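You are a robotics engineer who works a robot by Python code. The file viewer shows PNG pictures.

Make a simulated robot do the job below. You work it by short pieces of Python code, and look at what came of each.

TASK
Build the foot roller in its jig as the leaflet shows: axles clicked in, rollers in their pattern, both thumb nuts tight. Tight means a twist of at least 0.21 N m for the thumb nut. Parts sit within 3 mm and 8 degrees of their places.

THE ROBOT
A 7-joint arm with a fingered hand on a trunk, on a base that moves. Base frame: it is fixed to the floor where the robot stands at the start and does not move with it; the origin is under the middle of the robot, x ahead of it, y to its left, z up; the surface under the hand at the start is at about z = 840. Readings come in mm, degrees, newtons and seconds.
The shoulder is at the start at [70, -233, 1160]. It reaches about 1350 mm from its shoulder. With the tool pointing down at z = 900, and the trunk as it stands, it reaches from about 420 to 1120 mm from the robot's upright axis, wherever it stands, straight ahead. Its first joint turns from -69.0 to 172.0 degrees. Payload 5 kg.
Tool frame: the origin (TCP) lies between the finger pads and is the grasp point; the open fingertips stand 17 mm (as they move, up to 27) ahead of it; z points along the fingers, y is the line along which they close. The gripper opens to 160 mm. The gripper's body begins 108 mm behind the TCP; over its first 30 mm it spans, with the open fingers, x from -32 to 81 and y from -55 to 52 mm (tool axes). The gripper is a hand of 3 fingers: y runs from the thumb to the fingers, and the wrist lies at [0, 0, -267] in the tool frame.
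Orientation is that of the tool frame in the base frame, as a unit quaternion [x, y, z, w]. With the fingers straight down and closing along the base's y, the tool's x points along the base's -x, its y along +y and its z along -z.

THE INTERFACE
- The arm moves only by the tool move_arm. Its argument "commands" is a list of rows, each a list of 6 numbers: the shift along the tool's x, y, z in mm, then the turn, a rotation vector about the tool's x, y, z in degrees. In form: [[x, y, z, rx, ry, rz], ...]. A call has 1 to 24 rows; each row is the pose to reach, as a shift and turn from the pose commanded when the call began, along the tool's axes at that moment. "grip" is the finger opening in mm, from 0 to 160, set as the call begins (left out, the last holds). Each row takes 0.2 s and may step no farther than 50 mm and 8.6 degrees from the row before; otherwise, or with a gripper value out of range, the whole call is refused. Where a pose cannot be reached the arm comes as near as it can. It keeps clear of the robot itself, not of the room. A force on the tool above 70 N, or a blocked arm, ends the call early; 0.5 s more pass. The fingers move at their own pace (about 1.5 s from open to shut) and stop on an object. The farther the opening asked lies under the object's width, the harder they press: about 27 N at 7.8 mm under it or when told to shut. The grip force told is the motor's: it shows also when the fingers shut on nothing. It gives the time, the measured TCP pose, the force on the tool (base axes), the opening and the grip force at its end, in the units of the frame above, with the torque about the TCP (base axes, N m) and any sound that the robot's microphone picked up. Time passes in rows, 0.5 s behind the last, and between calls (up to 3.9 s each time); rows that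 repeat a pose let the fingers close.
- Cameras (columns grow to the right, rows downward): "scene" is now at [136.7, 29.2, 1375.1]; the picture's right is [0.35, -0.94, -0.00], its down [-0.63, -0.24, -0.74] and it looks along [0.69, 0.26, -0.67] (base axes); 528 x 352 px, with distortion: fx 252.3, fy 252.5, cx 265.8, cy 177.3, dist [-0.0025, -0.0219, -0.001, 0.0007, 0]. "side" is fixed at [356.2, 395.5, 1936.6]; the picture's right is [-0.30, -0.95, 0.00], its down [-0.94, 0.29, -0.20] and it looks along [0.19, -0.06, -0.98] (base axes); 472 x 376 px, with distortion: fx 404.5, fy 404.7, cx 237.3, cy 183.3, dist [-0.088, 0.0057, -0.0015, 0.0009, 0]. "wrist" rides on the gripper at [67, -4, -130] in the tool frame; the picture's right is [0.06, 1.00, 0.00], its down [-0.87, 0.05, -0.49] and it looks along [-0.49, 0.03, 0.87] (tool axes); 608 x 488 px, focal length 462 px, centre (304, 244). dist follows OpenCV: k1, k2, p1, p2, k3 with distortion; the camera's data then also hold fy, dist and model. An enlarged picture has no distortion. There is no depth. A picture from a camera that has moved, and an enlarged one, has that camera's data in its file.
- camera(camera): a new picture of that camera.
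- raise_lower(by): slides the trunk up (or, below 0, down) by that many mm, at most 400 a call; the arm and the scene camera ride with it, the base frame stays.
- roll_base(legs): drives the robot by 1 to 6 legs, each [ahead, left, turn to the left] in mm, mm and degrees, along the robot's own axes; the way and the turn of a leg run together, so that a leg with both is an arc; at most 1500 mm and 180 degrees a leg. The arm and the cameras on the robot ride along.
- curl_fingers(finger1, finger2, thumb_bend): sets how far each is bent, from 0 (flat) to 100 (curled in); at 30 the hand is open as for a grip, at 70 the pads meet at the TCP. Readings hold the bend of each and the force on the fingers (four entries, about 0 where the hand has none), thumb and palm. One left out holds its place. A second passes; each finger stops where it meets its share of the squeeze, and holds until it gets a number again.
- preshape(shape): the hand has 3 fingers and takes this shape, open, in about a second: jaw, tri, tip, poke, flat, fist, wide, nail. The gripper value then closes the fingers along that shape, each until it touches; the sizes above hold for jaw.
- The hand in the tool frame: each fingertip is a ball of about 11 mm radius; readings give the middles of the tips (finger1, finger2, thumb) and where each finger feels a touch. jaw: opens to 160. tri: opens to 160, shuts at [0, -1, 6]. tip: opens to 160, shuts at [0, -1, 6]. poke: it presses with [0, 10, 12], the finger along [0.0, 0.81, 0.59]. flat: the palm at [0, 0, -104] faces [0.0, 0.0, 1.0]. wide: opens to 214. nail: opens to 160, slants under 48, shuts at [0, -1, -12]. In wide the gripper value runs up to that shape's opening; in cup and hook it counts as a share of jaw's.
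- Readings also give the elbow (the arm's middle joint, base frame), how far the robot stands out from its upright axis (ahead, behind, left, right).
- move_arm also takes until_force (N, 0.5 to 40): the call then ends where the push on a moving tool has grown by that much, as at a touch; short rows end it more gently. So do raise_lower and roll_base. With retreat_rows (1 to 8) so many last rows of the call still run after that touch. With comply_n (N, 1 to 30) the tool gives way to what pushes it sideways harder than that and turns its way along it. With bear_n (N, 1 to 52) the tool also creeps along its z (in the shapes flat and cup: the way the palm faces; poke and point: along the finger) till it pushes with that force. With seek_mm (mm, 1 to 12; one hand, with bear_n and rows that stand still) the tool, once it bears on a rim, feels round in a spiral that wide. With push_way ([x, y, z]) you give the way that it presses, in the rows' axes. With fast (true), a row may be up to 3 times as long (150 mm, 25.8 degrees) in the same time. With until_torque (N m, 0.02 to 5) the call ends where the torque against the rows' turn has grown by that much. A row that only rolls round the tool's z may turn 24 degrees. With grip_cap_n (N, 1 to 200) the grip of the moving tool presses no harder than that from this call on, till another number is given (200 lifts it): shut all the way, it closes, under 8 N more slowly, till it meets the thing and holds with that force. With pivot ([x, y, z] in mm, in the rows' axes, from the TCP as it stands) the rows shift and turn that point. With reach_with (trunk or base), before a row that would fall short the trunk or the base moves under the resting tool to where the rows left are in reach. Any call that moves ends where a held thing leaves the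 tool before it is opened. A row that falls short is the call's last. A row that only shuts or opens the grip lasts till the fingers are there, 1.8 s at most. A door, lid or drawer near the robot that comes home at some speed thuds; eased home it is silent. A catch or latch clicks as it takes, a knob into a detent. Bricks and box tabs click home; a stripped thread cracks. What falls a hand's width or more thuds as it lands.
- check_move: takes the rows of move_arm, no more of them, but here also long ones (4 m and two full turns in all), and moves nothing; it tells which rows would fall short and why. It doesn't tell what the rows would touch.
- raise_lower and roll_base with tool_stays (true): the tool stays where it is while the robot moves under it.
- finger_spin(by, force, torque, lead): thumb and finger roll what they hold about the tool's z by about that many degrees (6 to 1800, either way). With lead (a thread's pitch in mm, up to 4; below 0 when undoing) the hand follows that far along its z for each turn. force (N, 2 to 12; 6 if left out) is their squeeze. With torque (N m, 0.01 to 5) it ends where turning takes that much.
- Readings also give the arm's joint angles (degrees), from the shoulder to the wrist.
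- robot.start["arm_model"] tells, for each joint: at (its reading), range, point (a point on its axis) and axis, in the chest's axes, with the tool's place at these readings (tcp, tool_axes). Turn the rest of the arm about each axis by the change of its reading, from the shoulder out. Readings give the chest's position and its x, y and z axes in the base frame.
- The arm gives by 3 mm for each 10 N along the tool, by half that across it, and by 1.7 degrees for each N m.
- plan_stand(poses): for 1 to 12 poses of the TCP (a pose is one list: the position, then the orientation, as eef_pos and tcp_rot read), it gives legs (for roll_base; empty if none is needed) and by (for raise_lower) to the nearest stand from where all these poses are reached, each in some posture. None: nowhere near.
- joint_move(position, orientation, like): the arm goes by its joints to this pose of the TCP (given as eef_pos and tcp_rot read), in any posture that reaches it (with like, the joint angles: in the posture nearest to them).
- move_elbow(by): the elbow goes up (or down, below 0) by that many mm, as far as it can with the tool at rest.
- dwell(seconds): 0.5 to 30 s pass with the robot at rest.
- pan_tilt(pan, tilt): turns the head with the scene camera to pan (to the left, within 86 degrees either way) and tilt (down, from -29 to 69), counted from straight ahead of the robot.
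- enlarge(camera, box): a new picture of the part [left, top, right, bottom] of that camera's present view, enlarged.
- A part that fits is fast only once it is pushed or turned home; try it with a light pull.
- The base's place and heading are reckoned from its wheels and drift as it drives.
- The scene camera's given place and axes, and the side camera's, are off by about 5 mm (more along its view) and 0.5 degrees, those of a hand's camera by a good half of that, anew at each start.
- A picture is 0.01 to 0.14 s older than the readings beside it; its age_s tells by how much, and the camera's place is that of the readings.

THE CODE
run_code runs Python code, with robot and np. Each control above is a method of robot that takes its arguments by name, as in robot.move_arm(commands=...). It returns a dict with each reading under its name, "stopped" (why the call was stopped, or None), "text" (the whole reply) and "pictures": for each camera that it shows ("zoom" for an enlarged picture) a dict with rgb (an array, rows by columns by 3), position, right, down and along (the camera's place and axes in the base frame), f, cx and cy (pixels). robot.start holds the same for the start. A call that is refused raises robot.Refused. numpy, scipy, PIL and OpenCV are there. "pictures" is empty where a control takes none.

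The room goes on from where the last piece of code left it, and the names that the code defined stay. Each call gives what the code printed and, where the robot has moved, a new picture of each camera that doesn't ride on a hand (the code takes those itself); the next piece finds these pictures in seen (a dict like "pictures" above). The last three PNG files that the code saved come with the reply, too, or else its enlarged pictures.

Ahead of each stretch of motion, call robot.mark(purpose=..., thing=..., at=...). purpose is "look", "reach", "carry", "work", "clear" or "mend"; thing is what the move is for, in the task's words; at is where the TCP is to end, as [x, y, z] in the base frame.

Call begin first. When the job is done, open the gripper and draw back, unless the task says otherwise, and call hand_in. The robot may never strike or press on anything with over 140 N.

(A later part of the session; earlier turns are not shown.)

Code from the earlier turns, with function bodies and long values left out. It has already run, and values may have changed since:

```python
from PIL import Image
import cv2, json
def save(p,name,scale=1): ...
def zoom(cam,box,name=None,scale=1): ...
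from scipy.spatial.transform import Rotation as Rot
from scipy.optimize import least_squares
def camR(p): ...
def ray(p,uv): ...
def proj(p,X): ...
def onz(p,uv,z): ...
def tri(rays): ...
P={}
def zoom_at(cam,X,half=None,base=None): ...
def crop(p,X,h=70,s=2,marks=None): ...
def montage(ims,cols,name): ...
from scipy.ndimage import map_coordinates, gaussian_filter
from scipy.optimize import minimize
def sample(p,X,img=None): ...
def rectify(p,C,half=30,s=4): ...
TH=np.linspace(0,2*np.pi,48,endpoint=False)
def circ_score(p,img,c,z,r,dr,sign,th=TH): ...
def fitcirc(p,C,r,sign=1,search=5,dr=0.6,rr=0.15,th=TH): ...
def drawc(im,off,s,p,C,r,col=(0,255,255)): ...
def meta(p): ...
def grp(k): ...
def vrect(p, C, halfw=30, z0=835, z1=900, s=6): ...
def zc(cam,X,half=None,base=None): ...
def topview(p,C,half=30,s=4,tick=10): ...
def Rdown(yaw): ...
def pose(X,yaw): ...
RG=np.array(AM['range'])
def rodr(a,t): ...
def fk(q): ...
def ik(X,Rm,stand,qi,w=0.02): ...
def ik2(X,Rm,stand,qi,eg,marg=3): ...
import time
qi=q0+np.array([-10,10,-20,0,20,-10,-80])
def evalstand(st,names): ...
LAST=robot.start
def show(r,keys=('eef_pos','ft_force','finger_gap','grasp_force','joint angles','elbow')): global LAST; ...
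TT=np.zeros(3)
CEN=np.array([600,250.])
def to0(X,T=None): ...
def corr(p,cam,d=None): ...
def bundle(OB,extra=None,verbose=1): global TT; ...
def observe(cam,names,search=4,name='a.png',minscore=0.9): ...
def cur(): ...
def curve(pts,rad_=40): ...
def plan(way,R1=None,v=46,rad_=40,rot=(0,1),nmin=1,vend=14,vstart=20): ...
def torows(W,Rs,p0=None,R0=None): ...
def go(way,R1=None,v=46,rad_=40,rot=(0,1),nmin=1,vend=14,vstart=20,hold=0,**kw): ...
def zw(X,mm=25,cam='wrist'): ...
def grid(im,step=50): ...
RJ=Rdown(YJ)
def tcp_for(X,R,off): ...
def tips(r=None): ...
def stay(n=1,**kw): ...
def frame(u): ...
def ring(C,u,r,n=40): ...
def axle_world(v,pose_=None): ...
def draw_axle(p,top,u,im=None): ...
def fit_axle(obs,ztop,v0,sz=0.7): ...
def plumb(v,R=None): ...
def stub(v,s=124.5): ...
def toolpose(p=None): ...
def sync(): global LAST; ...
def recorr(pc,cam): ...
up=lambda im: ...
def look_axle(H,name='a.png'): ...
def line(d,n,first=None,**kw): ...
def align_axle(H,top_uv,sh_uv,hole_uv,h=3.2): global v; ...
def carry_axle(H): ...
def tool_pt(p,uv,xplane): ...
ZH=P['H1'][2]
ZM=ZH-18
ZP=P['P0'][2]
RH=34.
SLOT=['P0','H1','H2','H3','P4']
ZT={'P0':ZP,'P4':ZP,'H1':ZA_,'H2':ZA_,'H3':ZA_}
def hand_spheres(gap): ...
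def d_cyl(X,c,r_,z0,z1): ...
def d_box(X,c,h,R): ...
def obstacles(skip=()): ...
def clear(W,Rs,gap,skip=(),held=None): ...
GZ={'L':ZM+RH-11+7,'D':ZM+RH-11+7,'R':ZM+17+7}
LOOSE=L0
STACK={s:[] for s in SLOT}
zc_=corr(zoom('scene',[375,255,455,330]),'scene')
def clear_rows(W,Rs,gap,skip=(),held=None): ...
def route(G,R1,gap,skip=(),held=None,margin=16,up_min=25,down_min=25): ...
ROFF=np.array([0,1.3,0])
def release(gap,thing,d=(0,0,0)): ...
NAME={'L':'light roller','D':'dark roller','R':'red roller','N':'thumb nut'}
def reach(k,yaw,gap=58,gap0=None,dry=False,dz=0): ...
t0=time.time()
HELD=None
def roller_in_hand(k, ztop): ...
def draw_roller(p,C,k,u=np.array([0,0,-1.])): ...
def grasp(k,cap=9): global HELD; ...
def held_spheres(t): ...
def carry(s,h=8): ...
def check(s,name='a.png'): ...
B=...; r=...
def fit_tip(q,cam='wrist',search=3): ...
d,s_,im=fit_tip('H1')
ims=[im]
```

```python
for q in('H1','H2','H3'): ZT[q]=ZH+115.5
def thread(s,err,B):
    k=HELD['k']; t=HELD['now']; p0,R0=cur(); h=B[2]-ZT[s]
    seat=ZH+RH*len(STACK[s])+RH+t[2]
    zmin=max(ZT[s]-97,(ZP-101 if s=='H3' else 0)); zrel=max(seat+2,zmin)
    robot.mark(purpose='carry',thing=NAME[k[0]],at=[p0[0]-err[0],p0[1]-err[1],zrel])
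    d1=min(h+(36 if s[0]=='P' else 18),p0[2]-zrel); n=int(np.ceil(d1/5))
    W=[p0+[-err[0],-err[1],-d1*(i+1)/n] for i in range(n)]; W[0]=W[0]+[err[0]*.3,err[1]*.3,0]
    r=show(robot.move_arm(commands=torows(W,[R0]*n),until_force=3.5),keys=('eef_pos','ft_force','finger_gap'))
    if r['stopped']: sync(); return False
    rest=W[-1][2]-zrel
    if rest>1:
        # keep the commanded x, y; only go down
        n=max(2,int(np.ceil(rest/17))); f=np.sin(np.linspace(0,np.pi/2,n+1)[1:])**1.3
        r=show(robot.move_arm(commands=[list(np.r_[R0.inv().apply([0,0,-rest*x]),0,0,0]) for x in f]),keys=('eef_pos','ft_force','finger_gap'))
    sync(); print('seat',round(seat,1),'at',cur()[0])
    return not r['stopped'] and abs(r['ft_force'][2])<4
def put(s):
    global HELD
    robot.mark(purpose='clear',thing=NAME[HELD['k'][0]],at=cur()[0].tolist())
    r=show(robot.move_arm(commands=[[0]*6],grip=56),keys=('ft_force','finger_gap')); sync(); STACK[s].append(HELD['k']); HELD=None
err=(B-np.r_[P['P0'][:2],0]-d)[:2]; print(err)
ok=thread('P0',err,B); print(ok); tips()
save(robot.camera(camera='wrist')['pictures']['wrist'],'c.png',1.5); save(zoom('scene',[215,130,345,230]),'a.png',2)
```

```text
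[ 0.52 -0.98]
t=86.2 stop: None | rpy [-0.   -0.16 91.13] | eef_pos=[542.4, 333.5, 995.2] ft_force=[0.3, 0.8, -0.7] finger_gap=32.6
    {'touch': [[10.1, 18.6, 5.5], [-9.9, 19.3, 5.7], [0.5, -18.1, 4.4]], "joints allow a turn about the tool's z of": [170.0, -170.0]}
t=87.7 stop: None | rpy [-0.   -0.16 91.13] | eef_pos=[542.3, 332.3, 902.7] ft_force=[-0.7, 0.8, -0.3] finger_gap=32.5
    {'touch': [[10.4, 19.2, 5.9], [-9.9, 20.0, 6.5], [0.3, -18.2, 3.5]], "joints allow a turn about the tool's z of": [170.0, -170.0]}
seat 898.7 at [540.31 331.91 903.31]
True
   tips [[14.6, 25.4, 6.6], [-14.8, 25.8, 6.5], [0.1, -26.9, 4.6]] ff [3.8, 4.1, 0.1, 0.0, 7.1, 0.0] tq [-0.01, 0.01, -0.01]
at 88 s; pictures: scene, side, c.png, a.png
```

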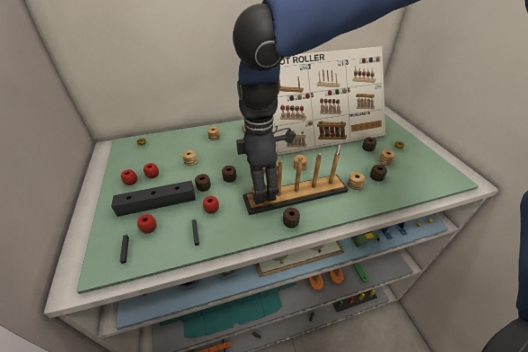

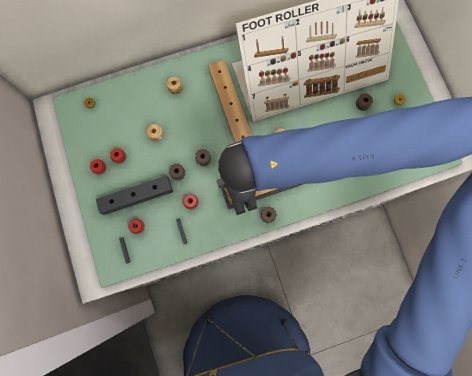

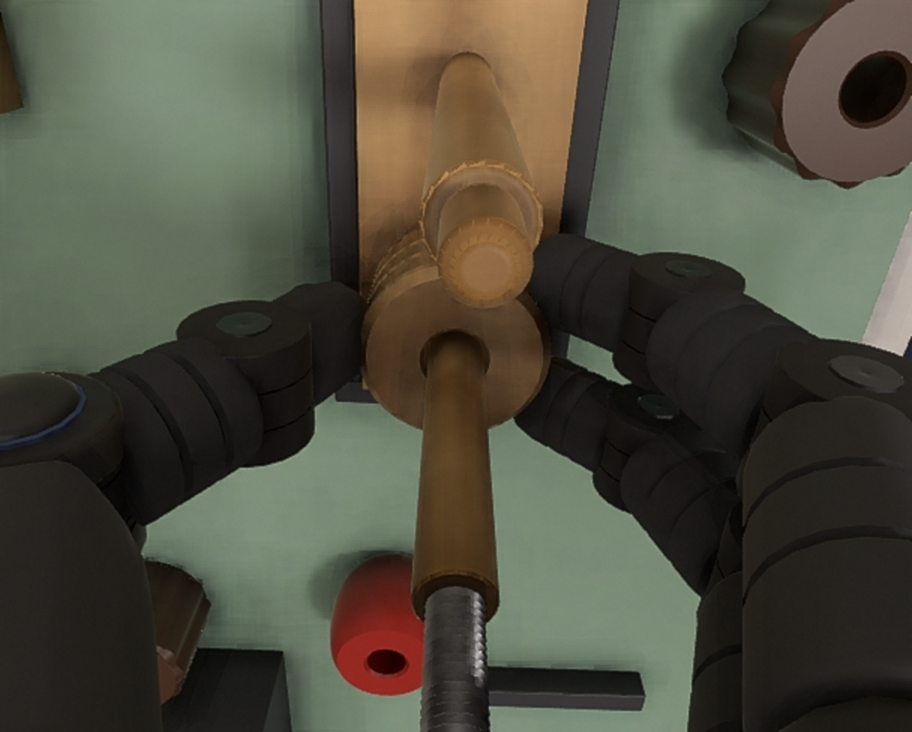

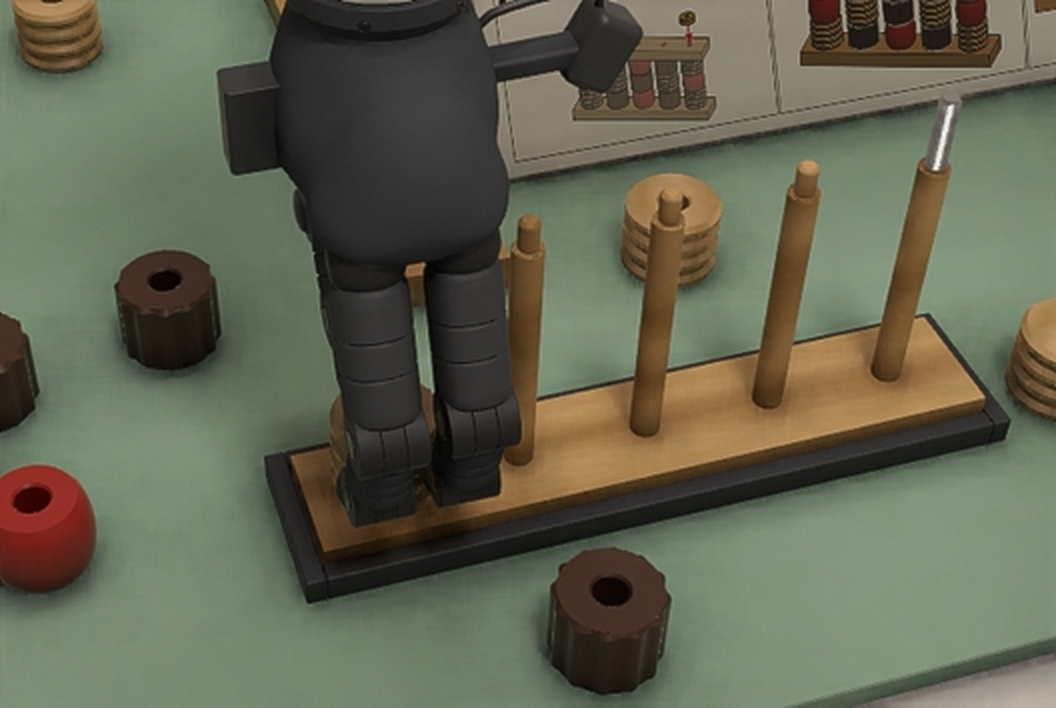

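```python
def show(r,keys=('eef_pos','ft_force','finger_gap','joint angles','elbow')):
    global LAST; LAST=r
    e=Rot.from_quat(r['tcp_rot'])*Rot.from_quat([0,1,0,0]).inv()
    ex={k:x for k,x in r.items() if k not in robot.start and k not in('touch',"joints allow a turn about the tool's z of")}
    print('t=%.1f'%r['t'],'STOP '+str(r['stopped']) if r['stopped'] else '','rpy',e.as_euler('xyz',degrees=True).round(1),' '.join('%s=%s'%(k,r[k]) for k in keys if k in r),ex or '')
    return r
def fetch(k,yaw,s,do_reach=True):
    if do_reach:
        r=reach(k,yaw)
        if r['stopped']: return None
    t,p,C,sc_=roller_in_hand(k,cur()[0][2]-(ZM+RH)); print('before closing',t,round(sc_,2))
    if sc_<0.9 or abs(t[0])>4 or abs(t[1]-1.3)>5:
        Image.fromarray(draw_roller(p,C,k)).save('a.png'); print('NOT CENTRED'); return None
    r=grasp(k)
    if not(r.get('touch') and all(r['touch'])): print('GRIP?',r.get('touch')); return None
    r=carry(s)
    if r['stopped']: return None
    return aim(s)
def aim(s):
    B=check(s); i=SLOT.index(s); q=SLOT[i+1] if i<4 else 'H1'
    d,s_,im=fit_tip(q); Image.fromarray(im).resize((380,305)).save('b.png'); err=(B-np.r_[P[s][:2],0]-d)[:2]
    print('tip',q,d,round(s_,2),'err',err)
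    if s_<0.3 or np.linalg.norm(d)>3 or np.linalg.norm(HELD['now']-HELD['top'])>1.5 or np.linalg.norm(err)>6: print('LOOK'); return None
    return err,B
def place(s,a):
    if a is None: return False
    if thread(s,*a): put(s); return True
    print('NOT DOWN'); return False
put('P0')
a=fetch('D4',128,'H1')
```

```text
t=88.9  rpy [-0.  -0.2 91.1] ft_force=[0.7, -0.2, 0.2] finger_gap=55.5 {'mean force': [0.0, 0.14, -0.12]}
route [[540.0, 332.0, 1064.0], [643.0, 475.0, 961.0], [643.0, 475.0, 881.0]] [70. 60.] ends 4 5
t=91.5  rpy [  0.4   0.  128. ] eef_pos=[643.3, 477.4, 880.9] ft_force=[-0.9, -0.2, -0.2] finger_gap=57.3 joint angles=[123.0, 14.6, -124.1, 109.6, -56.8, 22.1, -36.5] elbow=[491.6, 125.0, 1442.1] 
off [1.02 1.49 0.56]
before closing [ 0.06  3.16 -3.43] 1.51
t=92.6  rpy [  0.3  -0.  128. ] eef_pos=[643.2, 477.2, 880.9] ft_force=[0.8, 0.2, 0.1] finger_gap=33.0 joint angles=[123.0, 14.7, -124.1, 109.7, -56.7, 22.0, -36.5] elbow=[491.6, 125.0, 1442.1] {'mean force': [0.11, -0.17, 0.14]}
   tips [[15.5, 27.3, 6.2], [-15.7, 25.9, 6.2], [0.0, -26.6, 4.1]] ff [3.6, 3.2, 0.1, 0.1, 6.8, 0.1] tq [-0.02, 0.03, 0.01]
in hand [ 0.24  2.55 -3.35] 1.49
route [[644.0, 476.0, 971.0], [543.0, 281.0, 1083.0], [543.0, 281.0, 1023.0]] [70. 54.] ends 6 4
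t=95.3  rpy [-0.1  0.1 91.5] eef_pos=[544.7, 280.6, 1019.3] ft_force=[-0.2, 0.4, 0.6] finger_gap=32.6 joint angles=[138.6, 38.1, -122.7, 126.6, -68.2, 29.3, -8.7] elbow=[333.8, -87.6, 1490.0] 
off [-0.41 -1.59 -2.7 ] [-2.09 -1.14  0.95]
in hand [-0.05  2.24 -3.35] 1.29 bottom-tip [-0.11 -1.31  5.3 ]
tip H2 [-0.77  0.04  0.  ] 0.55 err [ 0.66 -1.36]
at 95 s; pictures: scene, side, a.png, b.png
```

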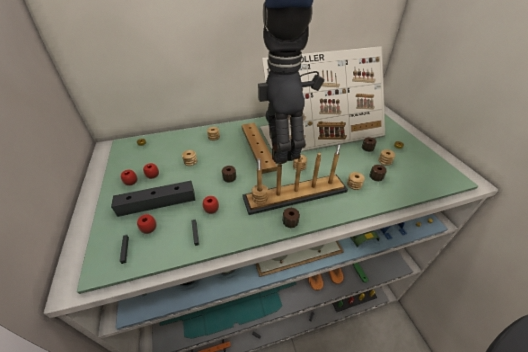

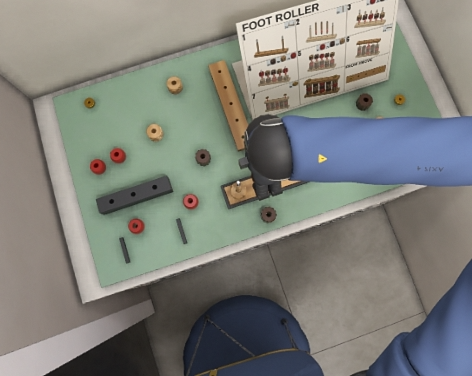

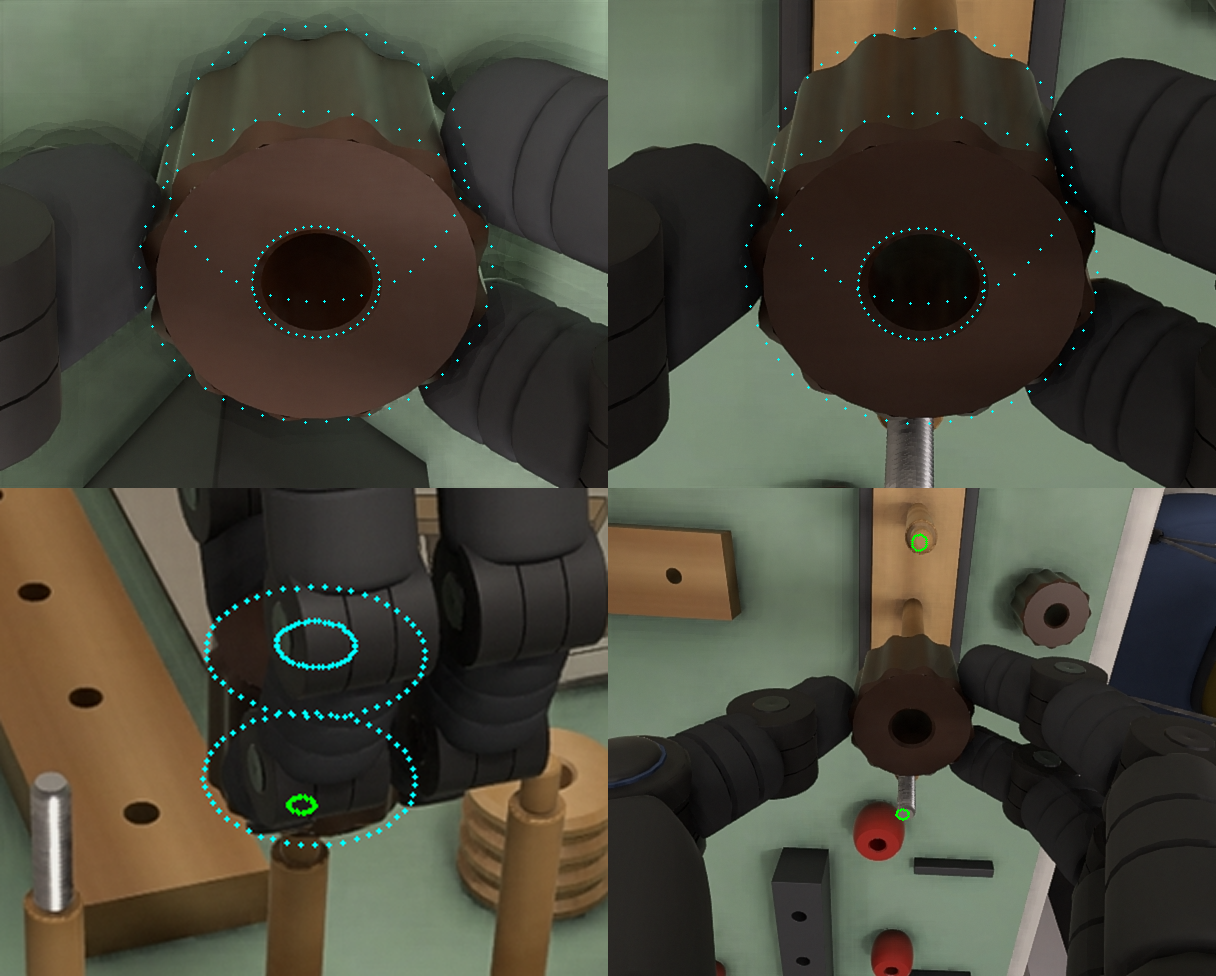

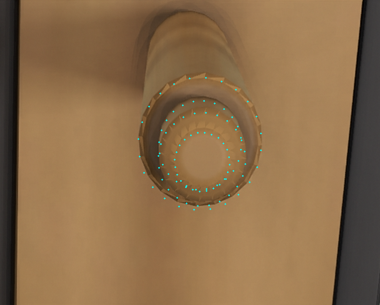

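```python
def yaws(k,rng=range(0,181,10)):
    out=[]
    for yw in rng:
        R=Rdown(yw); G=tcp_for([P[k][0],P[k][1],GZ[k[0]]],R,ROFF); W=[G+[0,0,z] for z in range(0,130,10)]
        c=clear(W,[R]*len(W),58,skip=(k,)); out.append('%d:%.0f%s'%(yw,c[0][0],c[0][1]))
    print(k,' '.join(out))
if place('H1',a):
    yaws('R1',range(70,121,10))
    a=fetch('R1',92,'H2')
```

```text
t=96.8  rpy [-0.1  0.1 91.6] eef_pos=[544.4, 283.1, 1000.1] ft_force=[1.0, 0.2, 0.3] finger_gap=32.6 
t=98.4  rpy [ 0.   0.  91.6] eef_pos=[544.0, 281.4, 903.1] ft_force=[-0.1, 1.0, 0.4] finger_gap=32.6 
seat 899.5 at [543.7  280.78 903.22]
t=99.6  rpy [-0.1  0.1 91.6] ft_force=[-0.1, 0.1, -0.2] finger_gap=55.3 {'mean force': [-0.13, 0.29, -0.27]}
R1 70:5strip0 80:10strip0 90:16strip0 100:15rack 110:5rack 120:-4rack
route [[544.0, 281.0, 1034.0], [554.0, 462.0, 985.0], [554.0, 462.0, 875.0]] [70 70] ends 8 8
t=102.2  rpy [ 0.2 -0.  91.9] eef_pos=[555.0, 464.7, 876.0] ft_force=[0.6, 0.5, 0.3] finger_gap=57.5 joint angles=[122.4, 18.5, -119.5, 121.8, -59.0, 16.8, 7.5] elbow=[484.1, 89.7, 1435.0] 
off [-0.65  1.59  0.43]
before closing [ 2.6   2.02 -9.56] 1.38
t=103.3  rpy [ 0.2 -0.  91.9] eef_pos=[555.1, 464.5, 876.2] ft_force=[0.4, -0.5, -0.5] finger_gap=34.1 joint angles=[122.4, 18.6, -119.5, 121.9, -59.0, 16.8, 7.4] elbow=[484.7, 87.5, 1434.5] {'mean force': [-0.1, 0.05, 0.06]}
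   tips [[14.6, 28.0, 5.7], [-14.8, 25.8, 6.2], [0.2, -27.9, 4.5]] ff [4.4, 2.9, 0.0, 0.0, 7.0, 0.0] tq [0.02, 0.03, 0.01]
in hand [ 2.56  2.61 -9.43] 1.38
route [[553.0, 463.0, 1025.0], [544.0, 231.0, 1077.0], [544.0, 231.0, 1017.0]] [70. 54.] ends 16 4
t=106.2  rpy [-0.1 -0.1 91.1] eef_pos=[542.5, 230.8, 1016.0] ft_force=[0.6, -0.2, -0.2] finger_gap=33.7 joint angles=[140.3, 42.6, -125.8, 127.0, -70.0, 28.6, -13.6] elbow=[306.6, -121.4, 1476.7] 
off [-1.78  0.51 -0.84] [0.09 1.04 0.03]
in hand [ 2.7   1.65 -9.44] 1.13 bottom-tip [-0.84  0.44  7.16]
tip H3 [0.41 2.45 0.  ] 0.62 err [-1.25 -2.01]
at 106 s; pictures: scene, side, a.png, b.png
```

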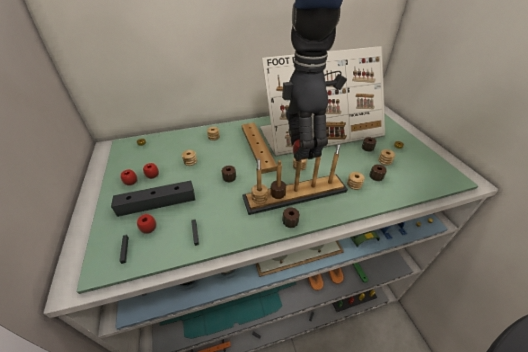

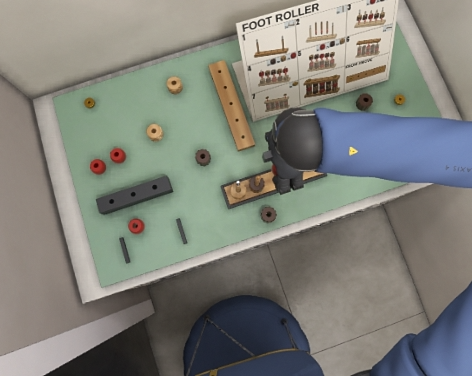

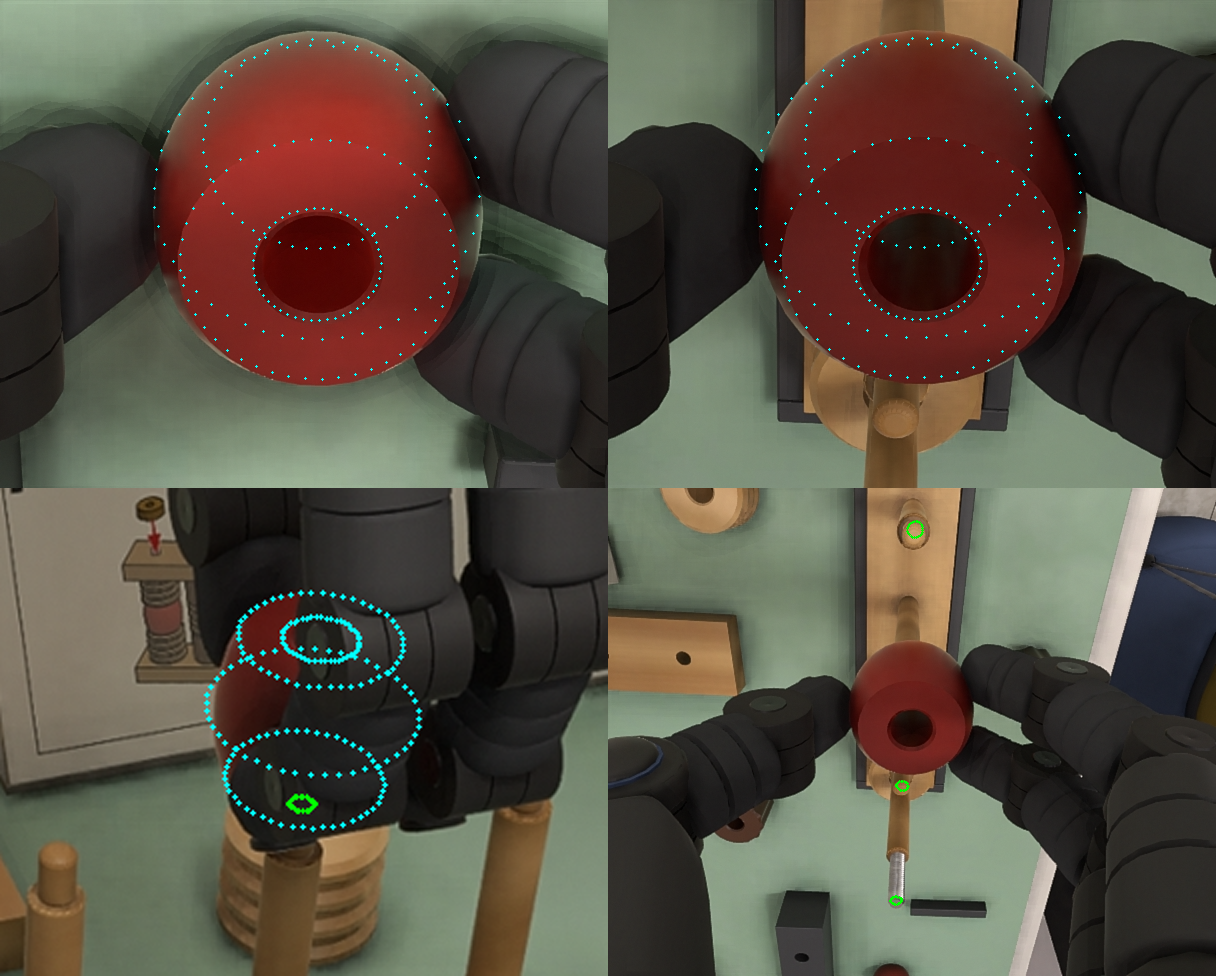

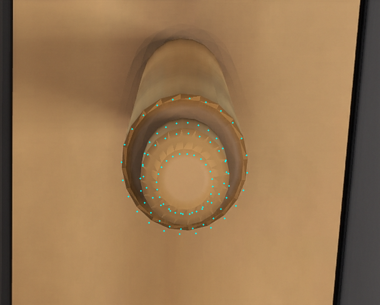

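```python
a=(a[0]+[-.5,0],a[1]); ok=place('H2',a)
st=(-55.2,473.1,-0.4,0); qn=np.array(LAST['joint angles'])
print(ik(cur()[0],cur()[1].as_matrix(),st,qn,w=1)[2],LAST['elbow'])
for k in('L2','D2','L3','D3','N1'):
    for z in(881,1040):
        X=[P[k][0],P[k][1],z]; R=RJ.as_matrix()
        q,e,el=ik(X,R,st,qn,w=.005); q1,e1,el1=ik2(X,R,st,q,[0,1,0],marg=0.5); q2,e2,el2=ik2(X,R,st,q,[0,-1,0],marg=.5)
        print(k,z,'mid',q.round(0),el.round(0),round(e),'| best',el1.round(0),round(e1),'| worst',el2.round(0),round(e2))
```

```text
t=108.0 STOP stopped in row 6: the force on the tool changed by as much as was asked; the commanded pose now lies on the row's line, as far along as the tool got rpy [-0.1 -0.1 91.1] eef_pos=[545.3, 233.3, 997.4] ft_force=[-0.4, -0.5, -1.6] finger_gap=33.6 {'stopped in row 6': "the force on the tool changed by as much as was asked; the commanded pose now lies on the row's line, as far along as the tool got"}
NOT DOWN
[ 315.2  -123.12 1464.86] [319.8, -118.6, 1466.6]
L2 881 mid [ 131.   63. -132.  124.  -77.   12.  -36.] [ 237. -248. 1326.] 0 | best [ 235. -223. 1388.] 0 | worst [ 240. -260. 1281.] 0
L2 1040 mid [ 151.   57. -139.  121.  -80.   28.  -38.] [ 192. -217. 1434.] 0 | best [ 181. -199. 1468.] 0 | worst [ 199. -225. 1416.] 0
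D2 881 mid [ 134.   68. -135.  118.  -80.   12.  -47.] [ 196. -272. 1303.] 0 | best [ 196. -258. 1346.] 0 | worst [ 197. -277. 1280.] 0
D2 1040 mid [ 154.   60. -145.  115.  -84.   27.  -50.] [ 165. -237. 1415.] 0 | best [ 163. -234. 1422.] 0 | worst [ 165. -237. 1417.] 0
L3 881 mid [ 131.   67. -135.  105.  -80.   13.  -58.] [ 212. -266. 1304.] 0 | best [ 214. -252. 1343.] 0 | worst [ 213. -272. 1280.] 0
L3 1040 mid [ 150.   58. -147.  102.  -84.   27.  -61.] [ 190. -228. 1416.] 0 | best [ 190. -229. 1415.] 2 | worst [ 190. -229. 1415.] 2
D3 881 mid [ 125.   59. -133.   95.  -76.   16.  -60.] [ 283. -226. 1323.] 0 | best [ 286. -204. 1372.] 0 | worst [ 283. -239. 1279.] 0
D3 1040 mid [ 142.   51. -144.   92.  -80.   29.  -63.] [ 259. -186. 1432.] 0 | best [ 258. -179. 1444.] 0 | worst [ 262. -194. 1416.] 0
N1 881 mid [ 127.   64. -136.   89.  -79.   16.  -72.] [ 240. -254. 1303.] 0 | best [ 243. -241. 1339.] 0 | worst [ 239. -261. 1278.] 0
N1 1040 mid [ 144.   56. -147.   85.  -84.   27.  -75.] [ 227. -217. 1408.] 3 | best [ 225. -219. 1405.] 8 | worst [ 225. -219. 1405.] 8
at 108 s; pictures: scene, side
```

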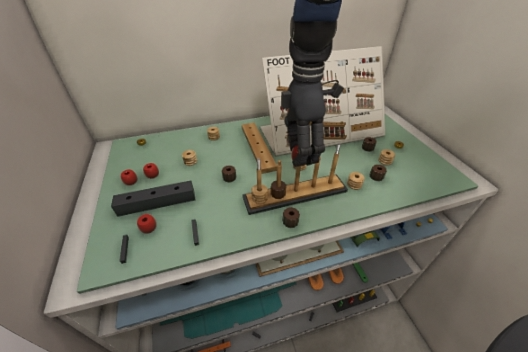

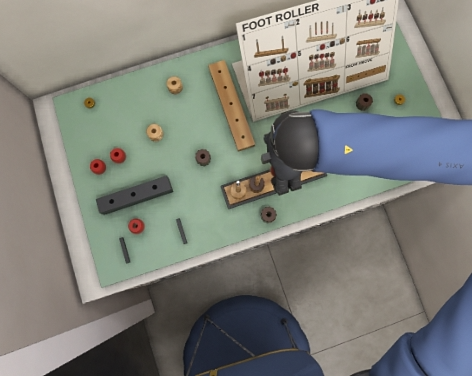

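```python
a=aim('H2')
```

```text
in hand [ 1.86  1.78 -9.44] 1.42 bottom-tip [  1.47   0.59 -12.14]
tip H3 [ 0.8  -0.04  0.  ] 0.63 err [0.66 0.63]
at 108 s; pictures: a.png, b.png
```

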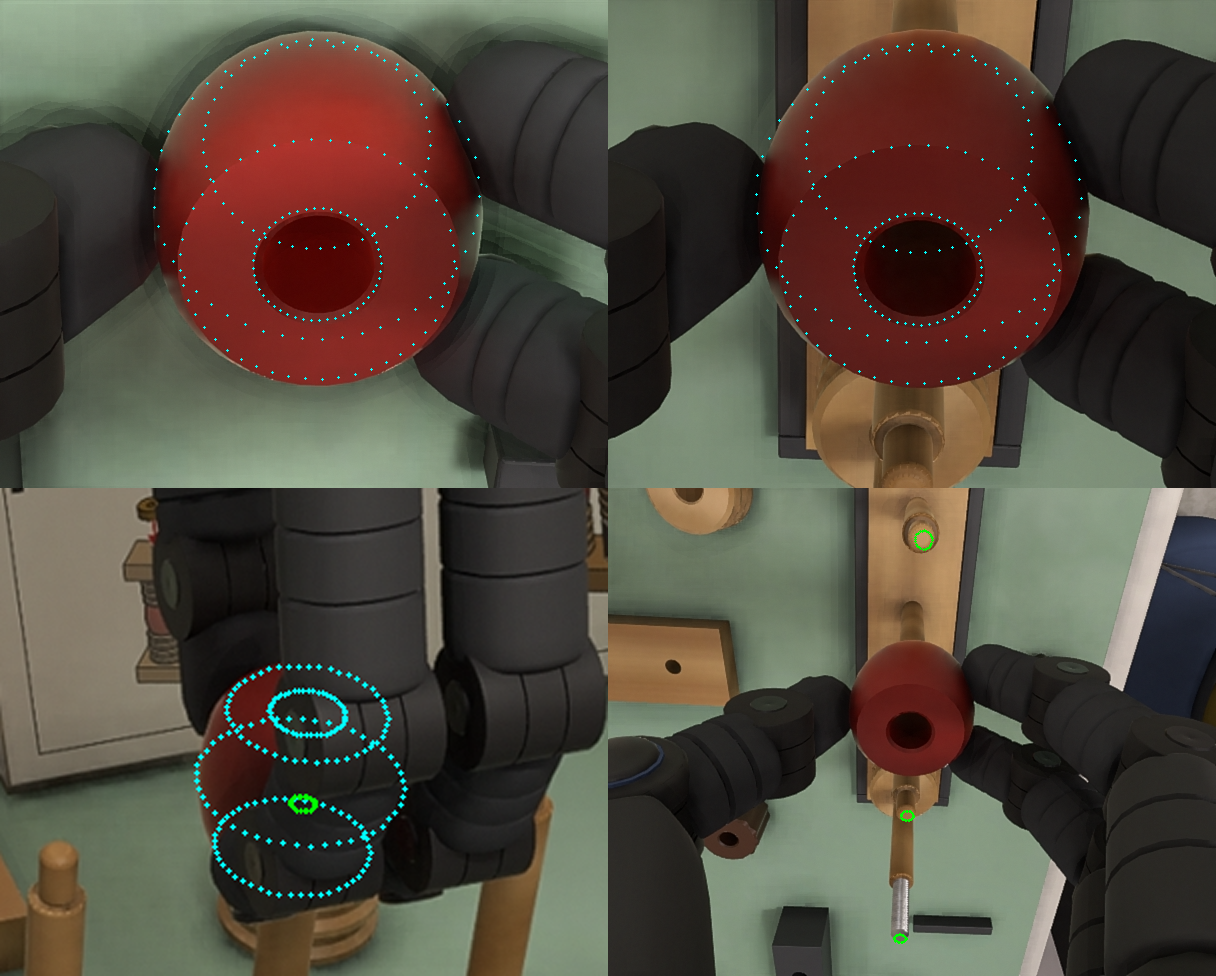

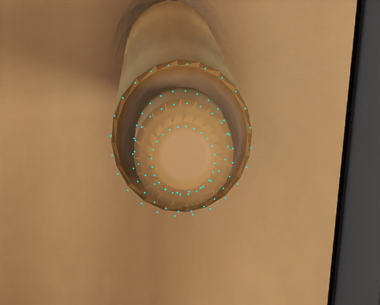

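```python
z0=cur()[0][2]
r=line([0,0,-10],5,first=[-.7,-.5,0],until_force=5); sync(); print(cur()[0][2]-z0); tips()
```

```text
t=109.4  rpy [-0.1 -0.1 91.1] eef_pos=[544.9, 233.4, 986.0] ft_force=[0.0, 0.1, 0.1] finger_gap=33.4 joint angles=[137.4, 42.7, -125.9, 127.6, -69.1, 25.4, -12.7] elbow=[322.5, -121.7, 1463.5] 
-10.686178111061054
   tips [[15.0, 28.2, 7.2], [-14.8, 25.8, 6.2], [-0.2, -28.1, 5.4]] ff [4.4, 2.4, 0.0, 0.0, 5.9, 0.0] tq [-0.02, -0.01, 0.01]
at 109 s; pictures: scene, side
```

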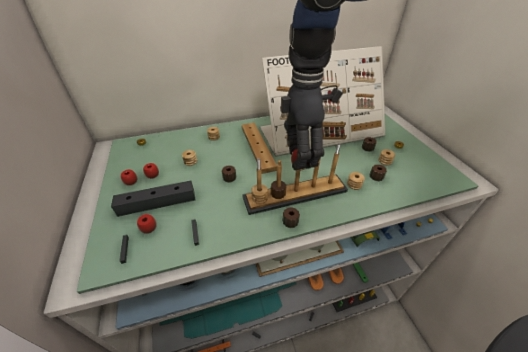

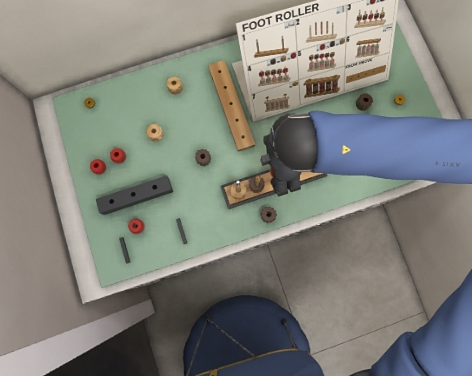

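```python
def lower(zrel):
    p0,R0=cur(); rest=p0[2]-zrel; n=max(2,int(np.ceil(rest/17))); f=np.sin(np.linspace(0,np.pi/2,n+1)[1:])**1.3
    r=show(robot.move_arm(commands=[list(np.r_[R0.inv().apply([0,0,-rest*x]),0,0,0]) for x in f])); sync(); return r
r=lower(897.5)
if abs(r['ft_force'][2])<4: put('H2')
print(LAST['stands out'],LAST['elbow'],LAST['robot x, y, heading'])
def evalst(st):
    out=[]
    for k,z in(('D2',881),('L3',881),('N1',870),('N1',1040),('R4',875),('L5',881),('N2',870),('D1',881)):
        X=[P[k][0],P[k][1],z]; R=RJ.as_matrix(); q,e,el=ik(X,R,st,qi,w=.005)
        out.append('%s e%.0f y%.0f m%.0f'%(k,e,el[1],min((q-RG[:,0]).min(),(RG[:,1]-q).min())))
    print(st,' | '.join(out))
for st in[(-55,473,-.4,0),(-55,473,-.4,250),(-55,473,-10,0),(-55,473,-15,0),(-55,505,-.4,0),(-55,505,-5,0),(-55,505,-12,0),(-90,505,0,0)]: evalst(st)
```

```text
t=111.0  rpy [-0.1 -0.1 91.1] eef_pos=[546.6, 233.8, 899.5] ft_force=[-1.3, 0.2, 0.4] finger_gap=33.6 joint angles=[127.9, 43.7, -125.4, 128.9, -67.8, 15.8, -11.6] elbow=[364.1, -126.6, 1407.0] 
t=112.2  rpy [-0.1 -0.1 91.1] ft_force=[0.7, 0.3, 0.4] finger_gap=55.8 {'mean force': [0.02, -0.17, -0.31]}
[686.0, 280.0, 280.0, 701.0] [364.1, -126.6, 1407.0] [-55.2, 473.1, -0.4]
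(-55, 473, -0.4, 0) D2 e0 y-272 m4 | L3 e0 y-266 m4 | N1 e0 y-256 m5 | N1 e3 y-217 m0 | R4 e0 y313 m19 | L5 e0 y173 m17 | N2 e0 y442 m4 | D1 e0 y-119 m5
(-55, 473, -0.4, 250) D2 e0 y-277 m15 | L3 e0 y-272 m16 | N1 e0 y-259 m17 | N1 e0 y-263 m8 | R4 e0 y318 m18 | L5 e0 y172 m18 | N2 e0 y470 m0 | D1 e0 y-116 m14
(-55, 473, -10, 0) D2 e0 y-251 m11 | L3 e0 y-245 m10 | N1 e0 y-235 m10 | N1 e0 y-187 m5 | R4 e0 y327 m7 | L5 e0 y210 m17 | N2 e36 y391 m0 | D1 e0 y-105 m10
(-55, 473, -15, 0) D2 e0 y-239 m13 | L3 e0 y-232 m12 | N1 e0 y-221 m12 | N1 e0 y-170 m8 | R4 e0 y337 m2 | L5 e0 y234 m11 | N2 e61 y347 m0 | D1 e0 y-97 m13
(-55, 505, -0.4, 0) D2 e0 y-248 m2 | L3 e0 y-240 m3 | N1 e0 y-227 m4 | N1 e10 y-192 m0 | R4 e0 y315 m21 | L5 e0 y180 m16 | N2 e0 y436 m9 | D1 e0 y-117 m5
(-55, 505, -5, 0) D2 e0 y-239 m6 | L3 e0 y-231 m7 | N1 e0 y-217 m7 | N1 e0 y-172 m1 | R4 e0 y321 m16 | L5 e0 y197 m17 | N2 e0 y461 m0 | D1 e0 y-110 m7
(-55, 505, -12, 0) D2 e0 y-224 m11 | L3 e0 y-215 m11 | N1 e0 y-201 m10 | N1 e0 y-151 m5 | R4 e0 y333 m8 | L5 e0 y226 m17 | N2 e34 y404 m0 | D1 e0 y-97 m11
(-90, 505, 0, 0) D2 e0 y-236 m4 | L3 e0 y-225 m5 | N1 e0 y-209 m6 | N1 e1 y-168 m0 | R4 e0 y328 m20 | L5 e0 y211 m16 | N2 e0 y479 m0 | D1 e0 y-110 m9
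at 112 s; pictures: scene, side
```

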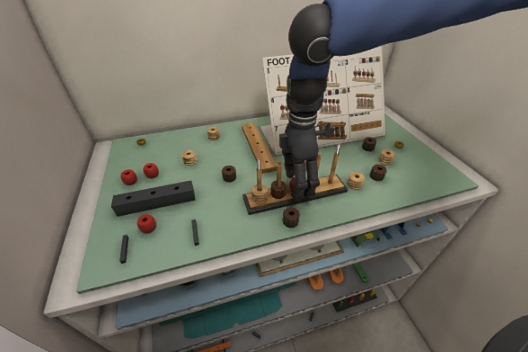

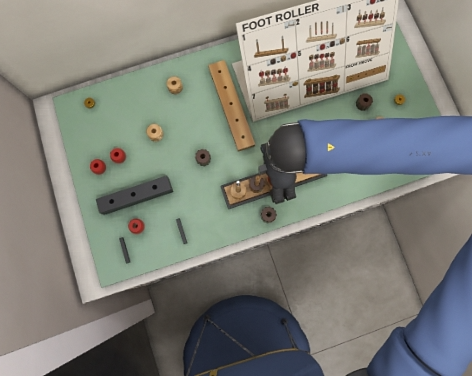

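```python
p0,R0=cur()
robot.mark(purpose='clear',thing='red roller',at=[p0[0],p0[1],1050])
r=go([[p0[0],p0[1],1050]])
robot.mark(purpose='reach',thing='dark roller',at=[485,140,1050])
r=show(robot.roll_base(legs=[[0,27,-12]])); print(r['robot x, y, heading'],r['stands out']); sync()
def relocalize(names,search=8):
    global TT
    obs,_=observe('scene',names,search=search,name='b.png')
    A=np.array([P[o[0]][:2] for o in obs]); B=np.array([onz(corr(o[2],'scene'),o[3],P[o[0]][2])[:2] for o in obs])
    def ap(x,A):
        a=np.radians(x[2]); return CEN+(A-CEN)@np.array([[np.cos(a),np.sin(a)],[-np.sin(a),np.cos(a)]])+x[:2]
    o=least_squares(lambda x:(ap(x,A)-B).ravel(),np.zeros(3),loss='soft_l1',f_scale=.4); print('shift',o.x,'res',dict(zip([q[0] for q in obs],np.linalg.norm(o.fun.reshape(-1,2),axis=1).round(1).tolist())))
    return o.x,ap
x,ap=relocalize(LOOSE+['T0','T1','T2','T3','T4'])
```

```text
t=113.9  rpy [-0.1 -0.1 91.1] eef_pos=[546.1, 233.5, 1049.0] ft_force=[-0.2, -0.4, 0.6] finger_gap=55.8 joint angles=[140.7, 43.1, -122.0, 125.4, -74.0, 31.5, -15.1] elbow=[305.0, -123.8, 1479.3] 
t=115.2  rpy [ 0.  -0.3 79. ] eef_pos=[486.0, 141.5, 1049.0] ft_force=[-0.2, 0.2, 0.2] finger_gap=55.8 joint angles=[140.7, 43.1, -122.1, 125.4, -74.0, 31.5, -15.1] elbow=[174.2, -155.6, 1478.9] 
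[-49.0, 501.5, -12.5] [686.0, 280.0, 280.0, 696.0]
shift [-0.17  0.76  0.05] res {'D1': 0.1, 'L2': 0.1, 'D2': 0.1, 'L3': 0.2, 'N1': 0.4, 'L5': 0.2, 'L6': 0.1, 'N2': 0.1, 'R2': 0.3, 'R3': 0.1, 'R4': 0.1, 'D5': 0.3, 'T0': 0.1, 'T1': 0.2, 'T2': 0.1, 'T3': 0.2, 'T4': 0.3}
at 115 s; pictures: scene, side, b.png
```

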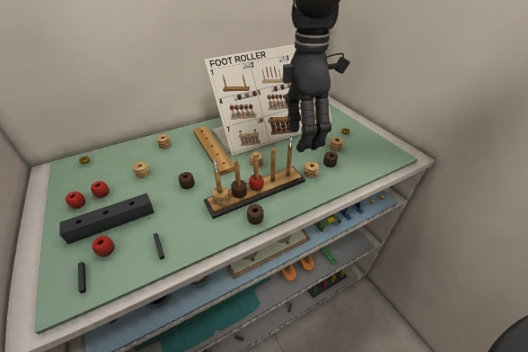

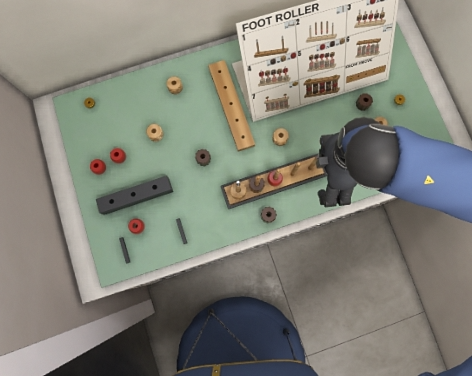

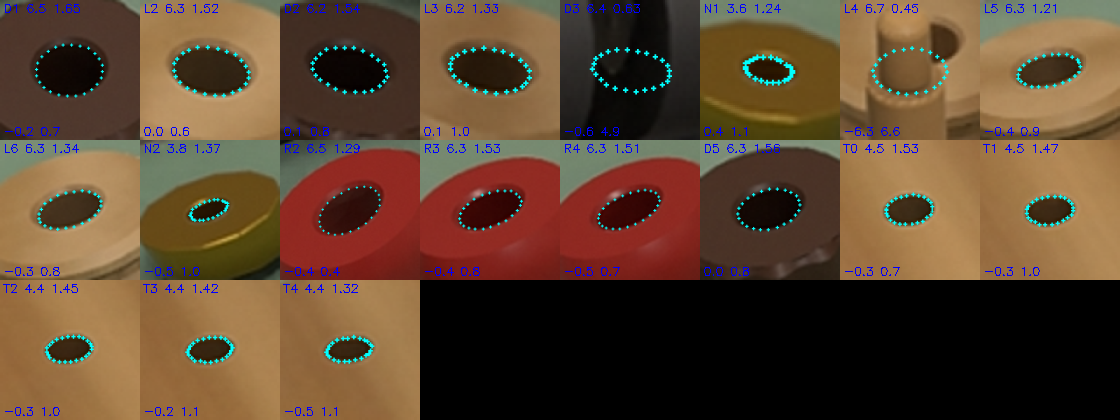

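```python
for k in P: P[k]=np.r_[ap(x-[-.15,.25,0],P[k][None,:2])[0],P[k][2]]
def thread(s,err,B):
    k=HELD['k']; t=HELD['now']; p0,R0=cur(); h=B[2]-ZT[s]
    seat=ZH+RH*len(STACK[s])+RH+t[2]
    zmin=max(ZT[s]-96,(ZP-100 if s=='H3' else 0)); zrel=max(seat+3,zmin)
    robot.mark(purpose='carry',thing=NAME[k[0]],at=[p0[0]-err[0],p0[1]-err[1],zrel])
    d1=min(h+(39 if s[0]=='P' else 21),p0[2]-zrel); n=int(np.ceil(d1/5))
    W=[p0+[-err[0],-err[1],-d1*(i+1)/n] for i in range(n)]; W[0]=W[0]+[err[0]*.2,err[1]*.2,0]
    r=show(robot.move_arm(commands=torows(W,[R0]*n),until_force=5.5),keys=('eef_pos','ft_force','finger_gap')); sync()
    if r['stopped'] or r['ft_force'][2]>2.5: return False
    if W[-1][2]-zrel>1.5: r=lower(zrel+cur()[0][2]-W[-1][2])
    print('seat',round(seat,1),'at',cur()[0])
    return not r['stopped'] and abs(r['ft_force'][2])<4
r=reach('D2',93); print(r['stands out'],r['elbow'])
a=fetch('D2',93,'H3',do_reach=False)
```

```text
route [[486.0, 141.0, 1074.0], [547.0, -31.0, 931.0], [547.0, -31.0, 881.0]] [15. 30.] ends 31 8
t=117.7  rpy [ 0.1 -0.1 93.1] eef_pos=[546.7, -30.2, 881.4] ft_force=[0.1, -0.6, 0.0] finger_gap=57.8 joint angles=[127.4, 51.9, -132.0, 112.5, -71.4, 15.9, -50.5] elbow=[183.1, -224.2, 1362.6] 
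off [-1.47  0.99 -0.35]
[783.0, 280.0, 280.0, 765.0] [183.1, -224.2, 1362.6]
before closing [-0.13 -1.76 -4.36] 1.58
t=118.8  rpy [ 0.1 -0.1 93.1] eef_pos=[546.6, -30.6, 881.9] ft_force=[-0.5, -0.6, 0.3] finger_gap=33.9 joint angles=[127.4, 51.9, -132.0, 112.5, -71.5, 16.0, -50.5] elbow=[178.5, -223.0, 1364.7] {'mean force': [0.07, 0.11, 0.19]}
   tips [[15.3, 27.3, 5.7], [-15.2, 26.5, 6.0], [-0.1, -27.4, 4.0]] ff [2.8, 3.4, 0.0, 0.1, 6.7, 0.0] tq [0.03, -0.03, 0.02]
in hand [ 0.07  2.57 -3.85] 1.54
route [[546.0, -31.0, 971.0], [546.0, 177.0, 1097.0], [546.0, 177.0, 1022.0]] [70. 69.] ends 39 4
t=121.5  rpy [-0.1 -0.1 91.3] eef_pos=[547.7, 176.5, 1024.3] ft_force=[0.0, -0.7, -0.1] finger_gap=33.4 joint angles=[135.2, 36.7, -121.5, 119.2, -71.0, 29.2, -26.3] elbow=[240.5, -119.4, 1477.3] 
off [ 0.48 -0.58  1.38] [-1.37  0.23 -0.47]
in hand [ 0.18  2.84 -3.85] 1.28 bottom-tip [ 0.22 -0.65  9.38]
tip P4 [1.09 0.1  0.  ] 0.86 err [-0.87 -0.75]
at 122 s; pictures: scene, side, a.png, b.png
```

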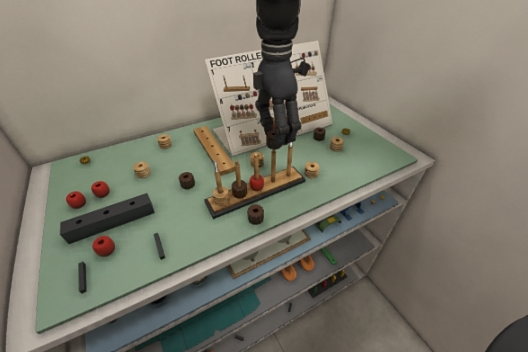

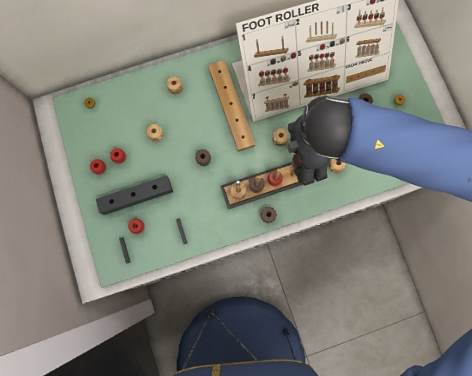

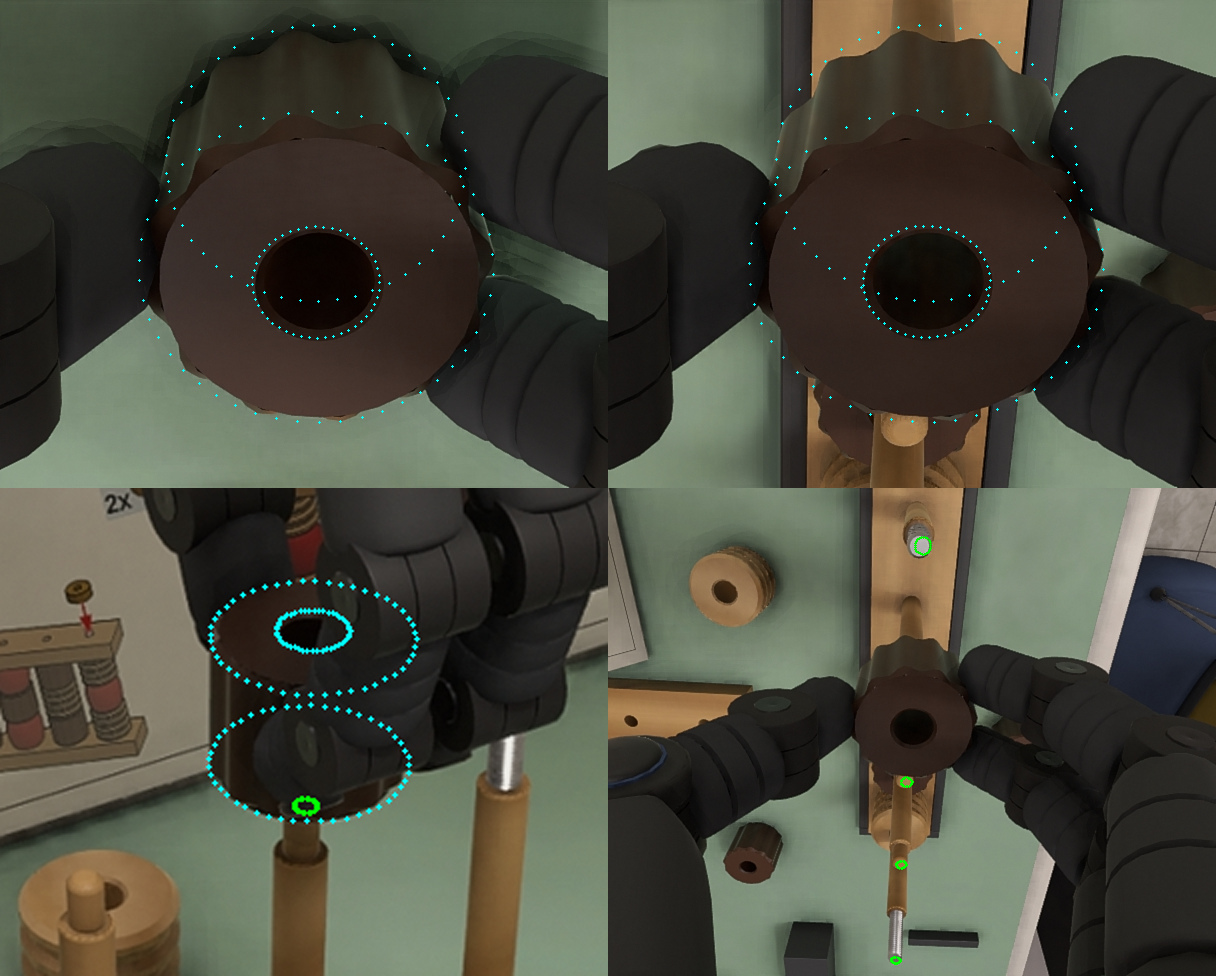

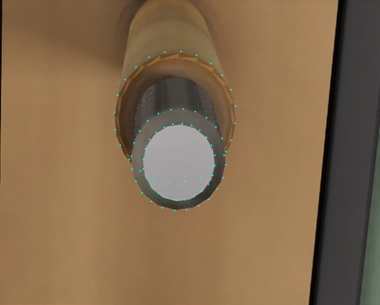

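```python
ROFF=np.array([0,2.2,0])
if place('H3',a):
    a=fetch('L2',94,'P4')
```

```text
t=123.3  rpy [-0.1 -0.1 91.3] eef_pos=[548.6, 178.7, 993.4] ft_force=[0.6, 0.2, -0.7] finger_gap=33.4 
t=124.8  rpy [-0.1 -0.1 91.3] eef_pos=[548.2, 179.8, 901.5] ft_force=[-0.1, 0.3, -1.1] finger_gap=33.4 joint angles=[126.0, 36.6, -124.8, 121.7, -65.4, 17.8, -23.5] elbow=[288.9, -129.4, 1418.1] 
seat 898.9 at [547.47 178.76 900.45]
t=126.1  rpy [-0.  -0.2 91.3] ft_force=[0.4, -0.4, -0.1] finger_gap=56.2 {'mean force': [-0.19, -0.01, 0.05]}
route [[548.0, 179.0, 941.0], [535.0, 51.0, 931.0], [535.0, 51.0, 881.0]] [30. 30.] ends 5 9
t=127.8  rpy [ 0.   0.3 93.5] eef_pos=[535.2, 50.7, 882.3] ft_force=[0.4, -0.4, 0.9] finger_gap=57.7 joint angles=[128.4, 46.7, -131.7, 119.1, -67.9, 15.8, -39.8] elbow=[212.1, -194.2, 1386.8] 
off [-0.4  -2.16  2.64]
before closing [-2.1  -0.53 -1.38] 1.17
t=128.9  rpy [-0.2  0.3 93.6] eef_pos=[535.2, 51.2, 882.5] ft_force=[-0.5, 0.3, -0.5] finger_gap=35.1 joint angles=[128.4, 46.7, -131.6, 119.1, -67.9, 15.8, -39.7] elbow=[212.1, -194.2, 1386.8] {'mean force': [0.04, -0.14, 0.11]}
   tips [[14.8, 26.9, 6.0], [-14.1, 28.1, 5.4], [-0.5, -28.9, 5.0]] ff [1.1, 1.6, 0.0, 0.0, 2.5, 0.1] tq [-0.06, -0.01, 0.02]
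in hand [-0.9   3.03 -1.09] 1.04
route [[535.0, 49.0, 1019.0], [548.0, 124.0, 1073.0], [548.0, 124.0, 1043.0]] [70. 24.] ends 13 4
t=131.2  rpy [ 0.4 -0.2 91.6] eef_pos=[548.5, 124.3, 1042.5] ft_force=[0.4, -0.4, 0.3] finger_gap=33.6 joint angles=[137.6, 39.9, -124.2, 116.6, -73.9, 30.9, -33.6] elbow=[214.2, -142.0, 1478.3] 
off [-0.2  -0.1  -1.58] [-0.97 -0.14 -0.76]
in hand [-0.55  2.77 -1.09] 1.45 bottom-tip [-0.09 -0.35  6.43]
tip H1 [1.01 1.44 0.  ] 0.57 err [-1.09 -1.79]
at 131 s; pictures: scene, side, a.png, b.png
```

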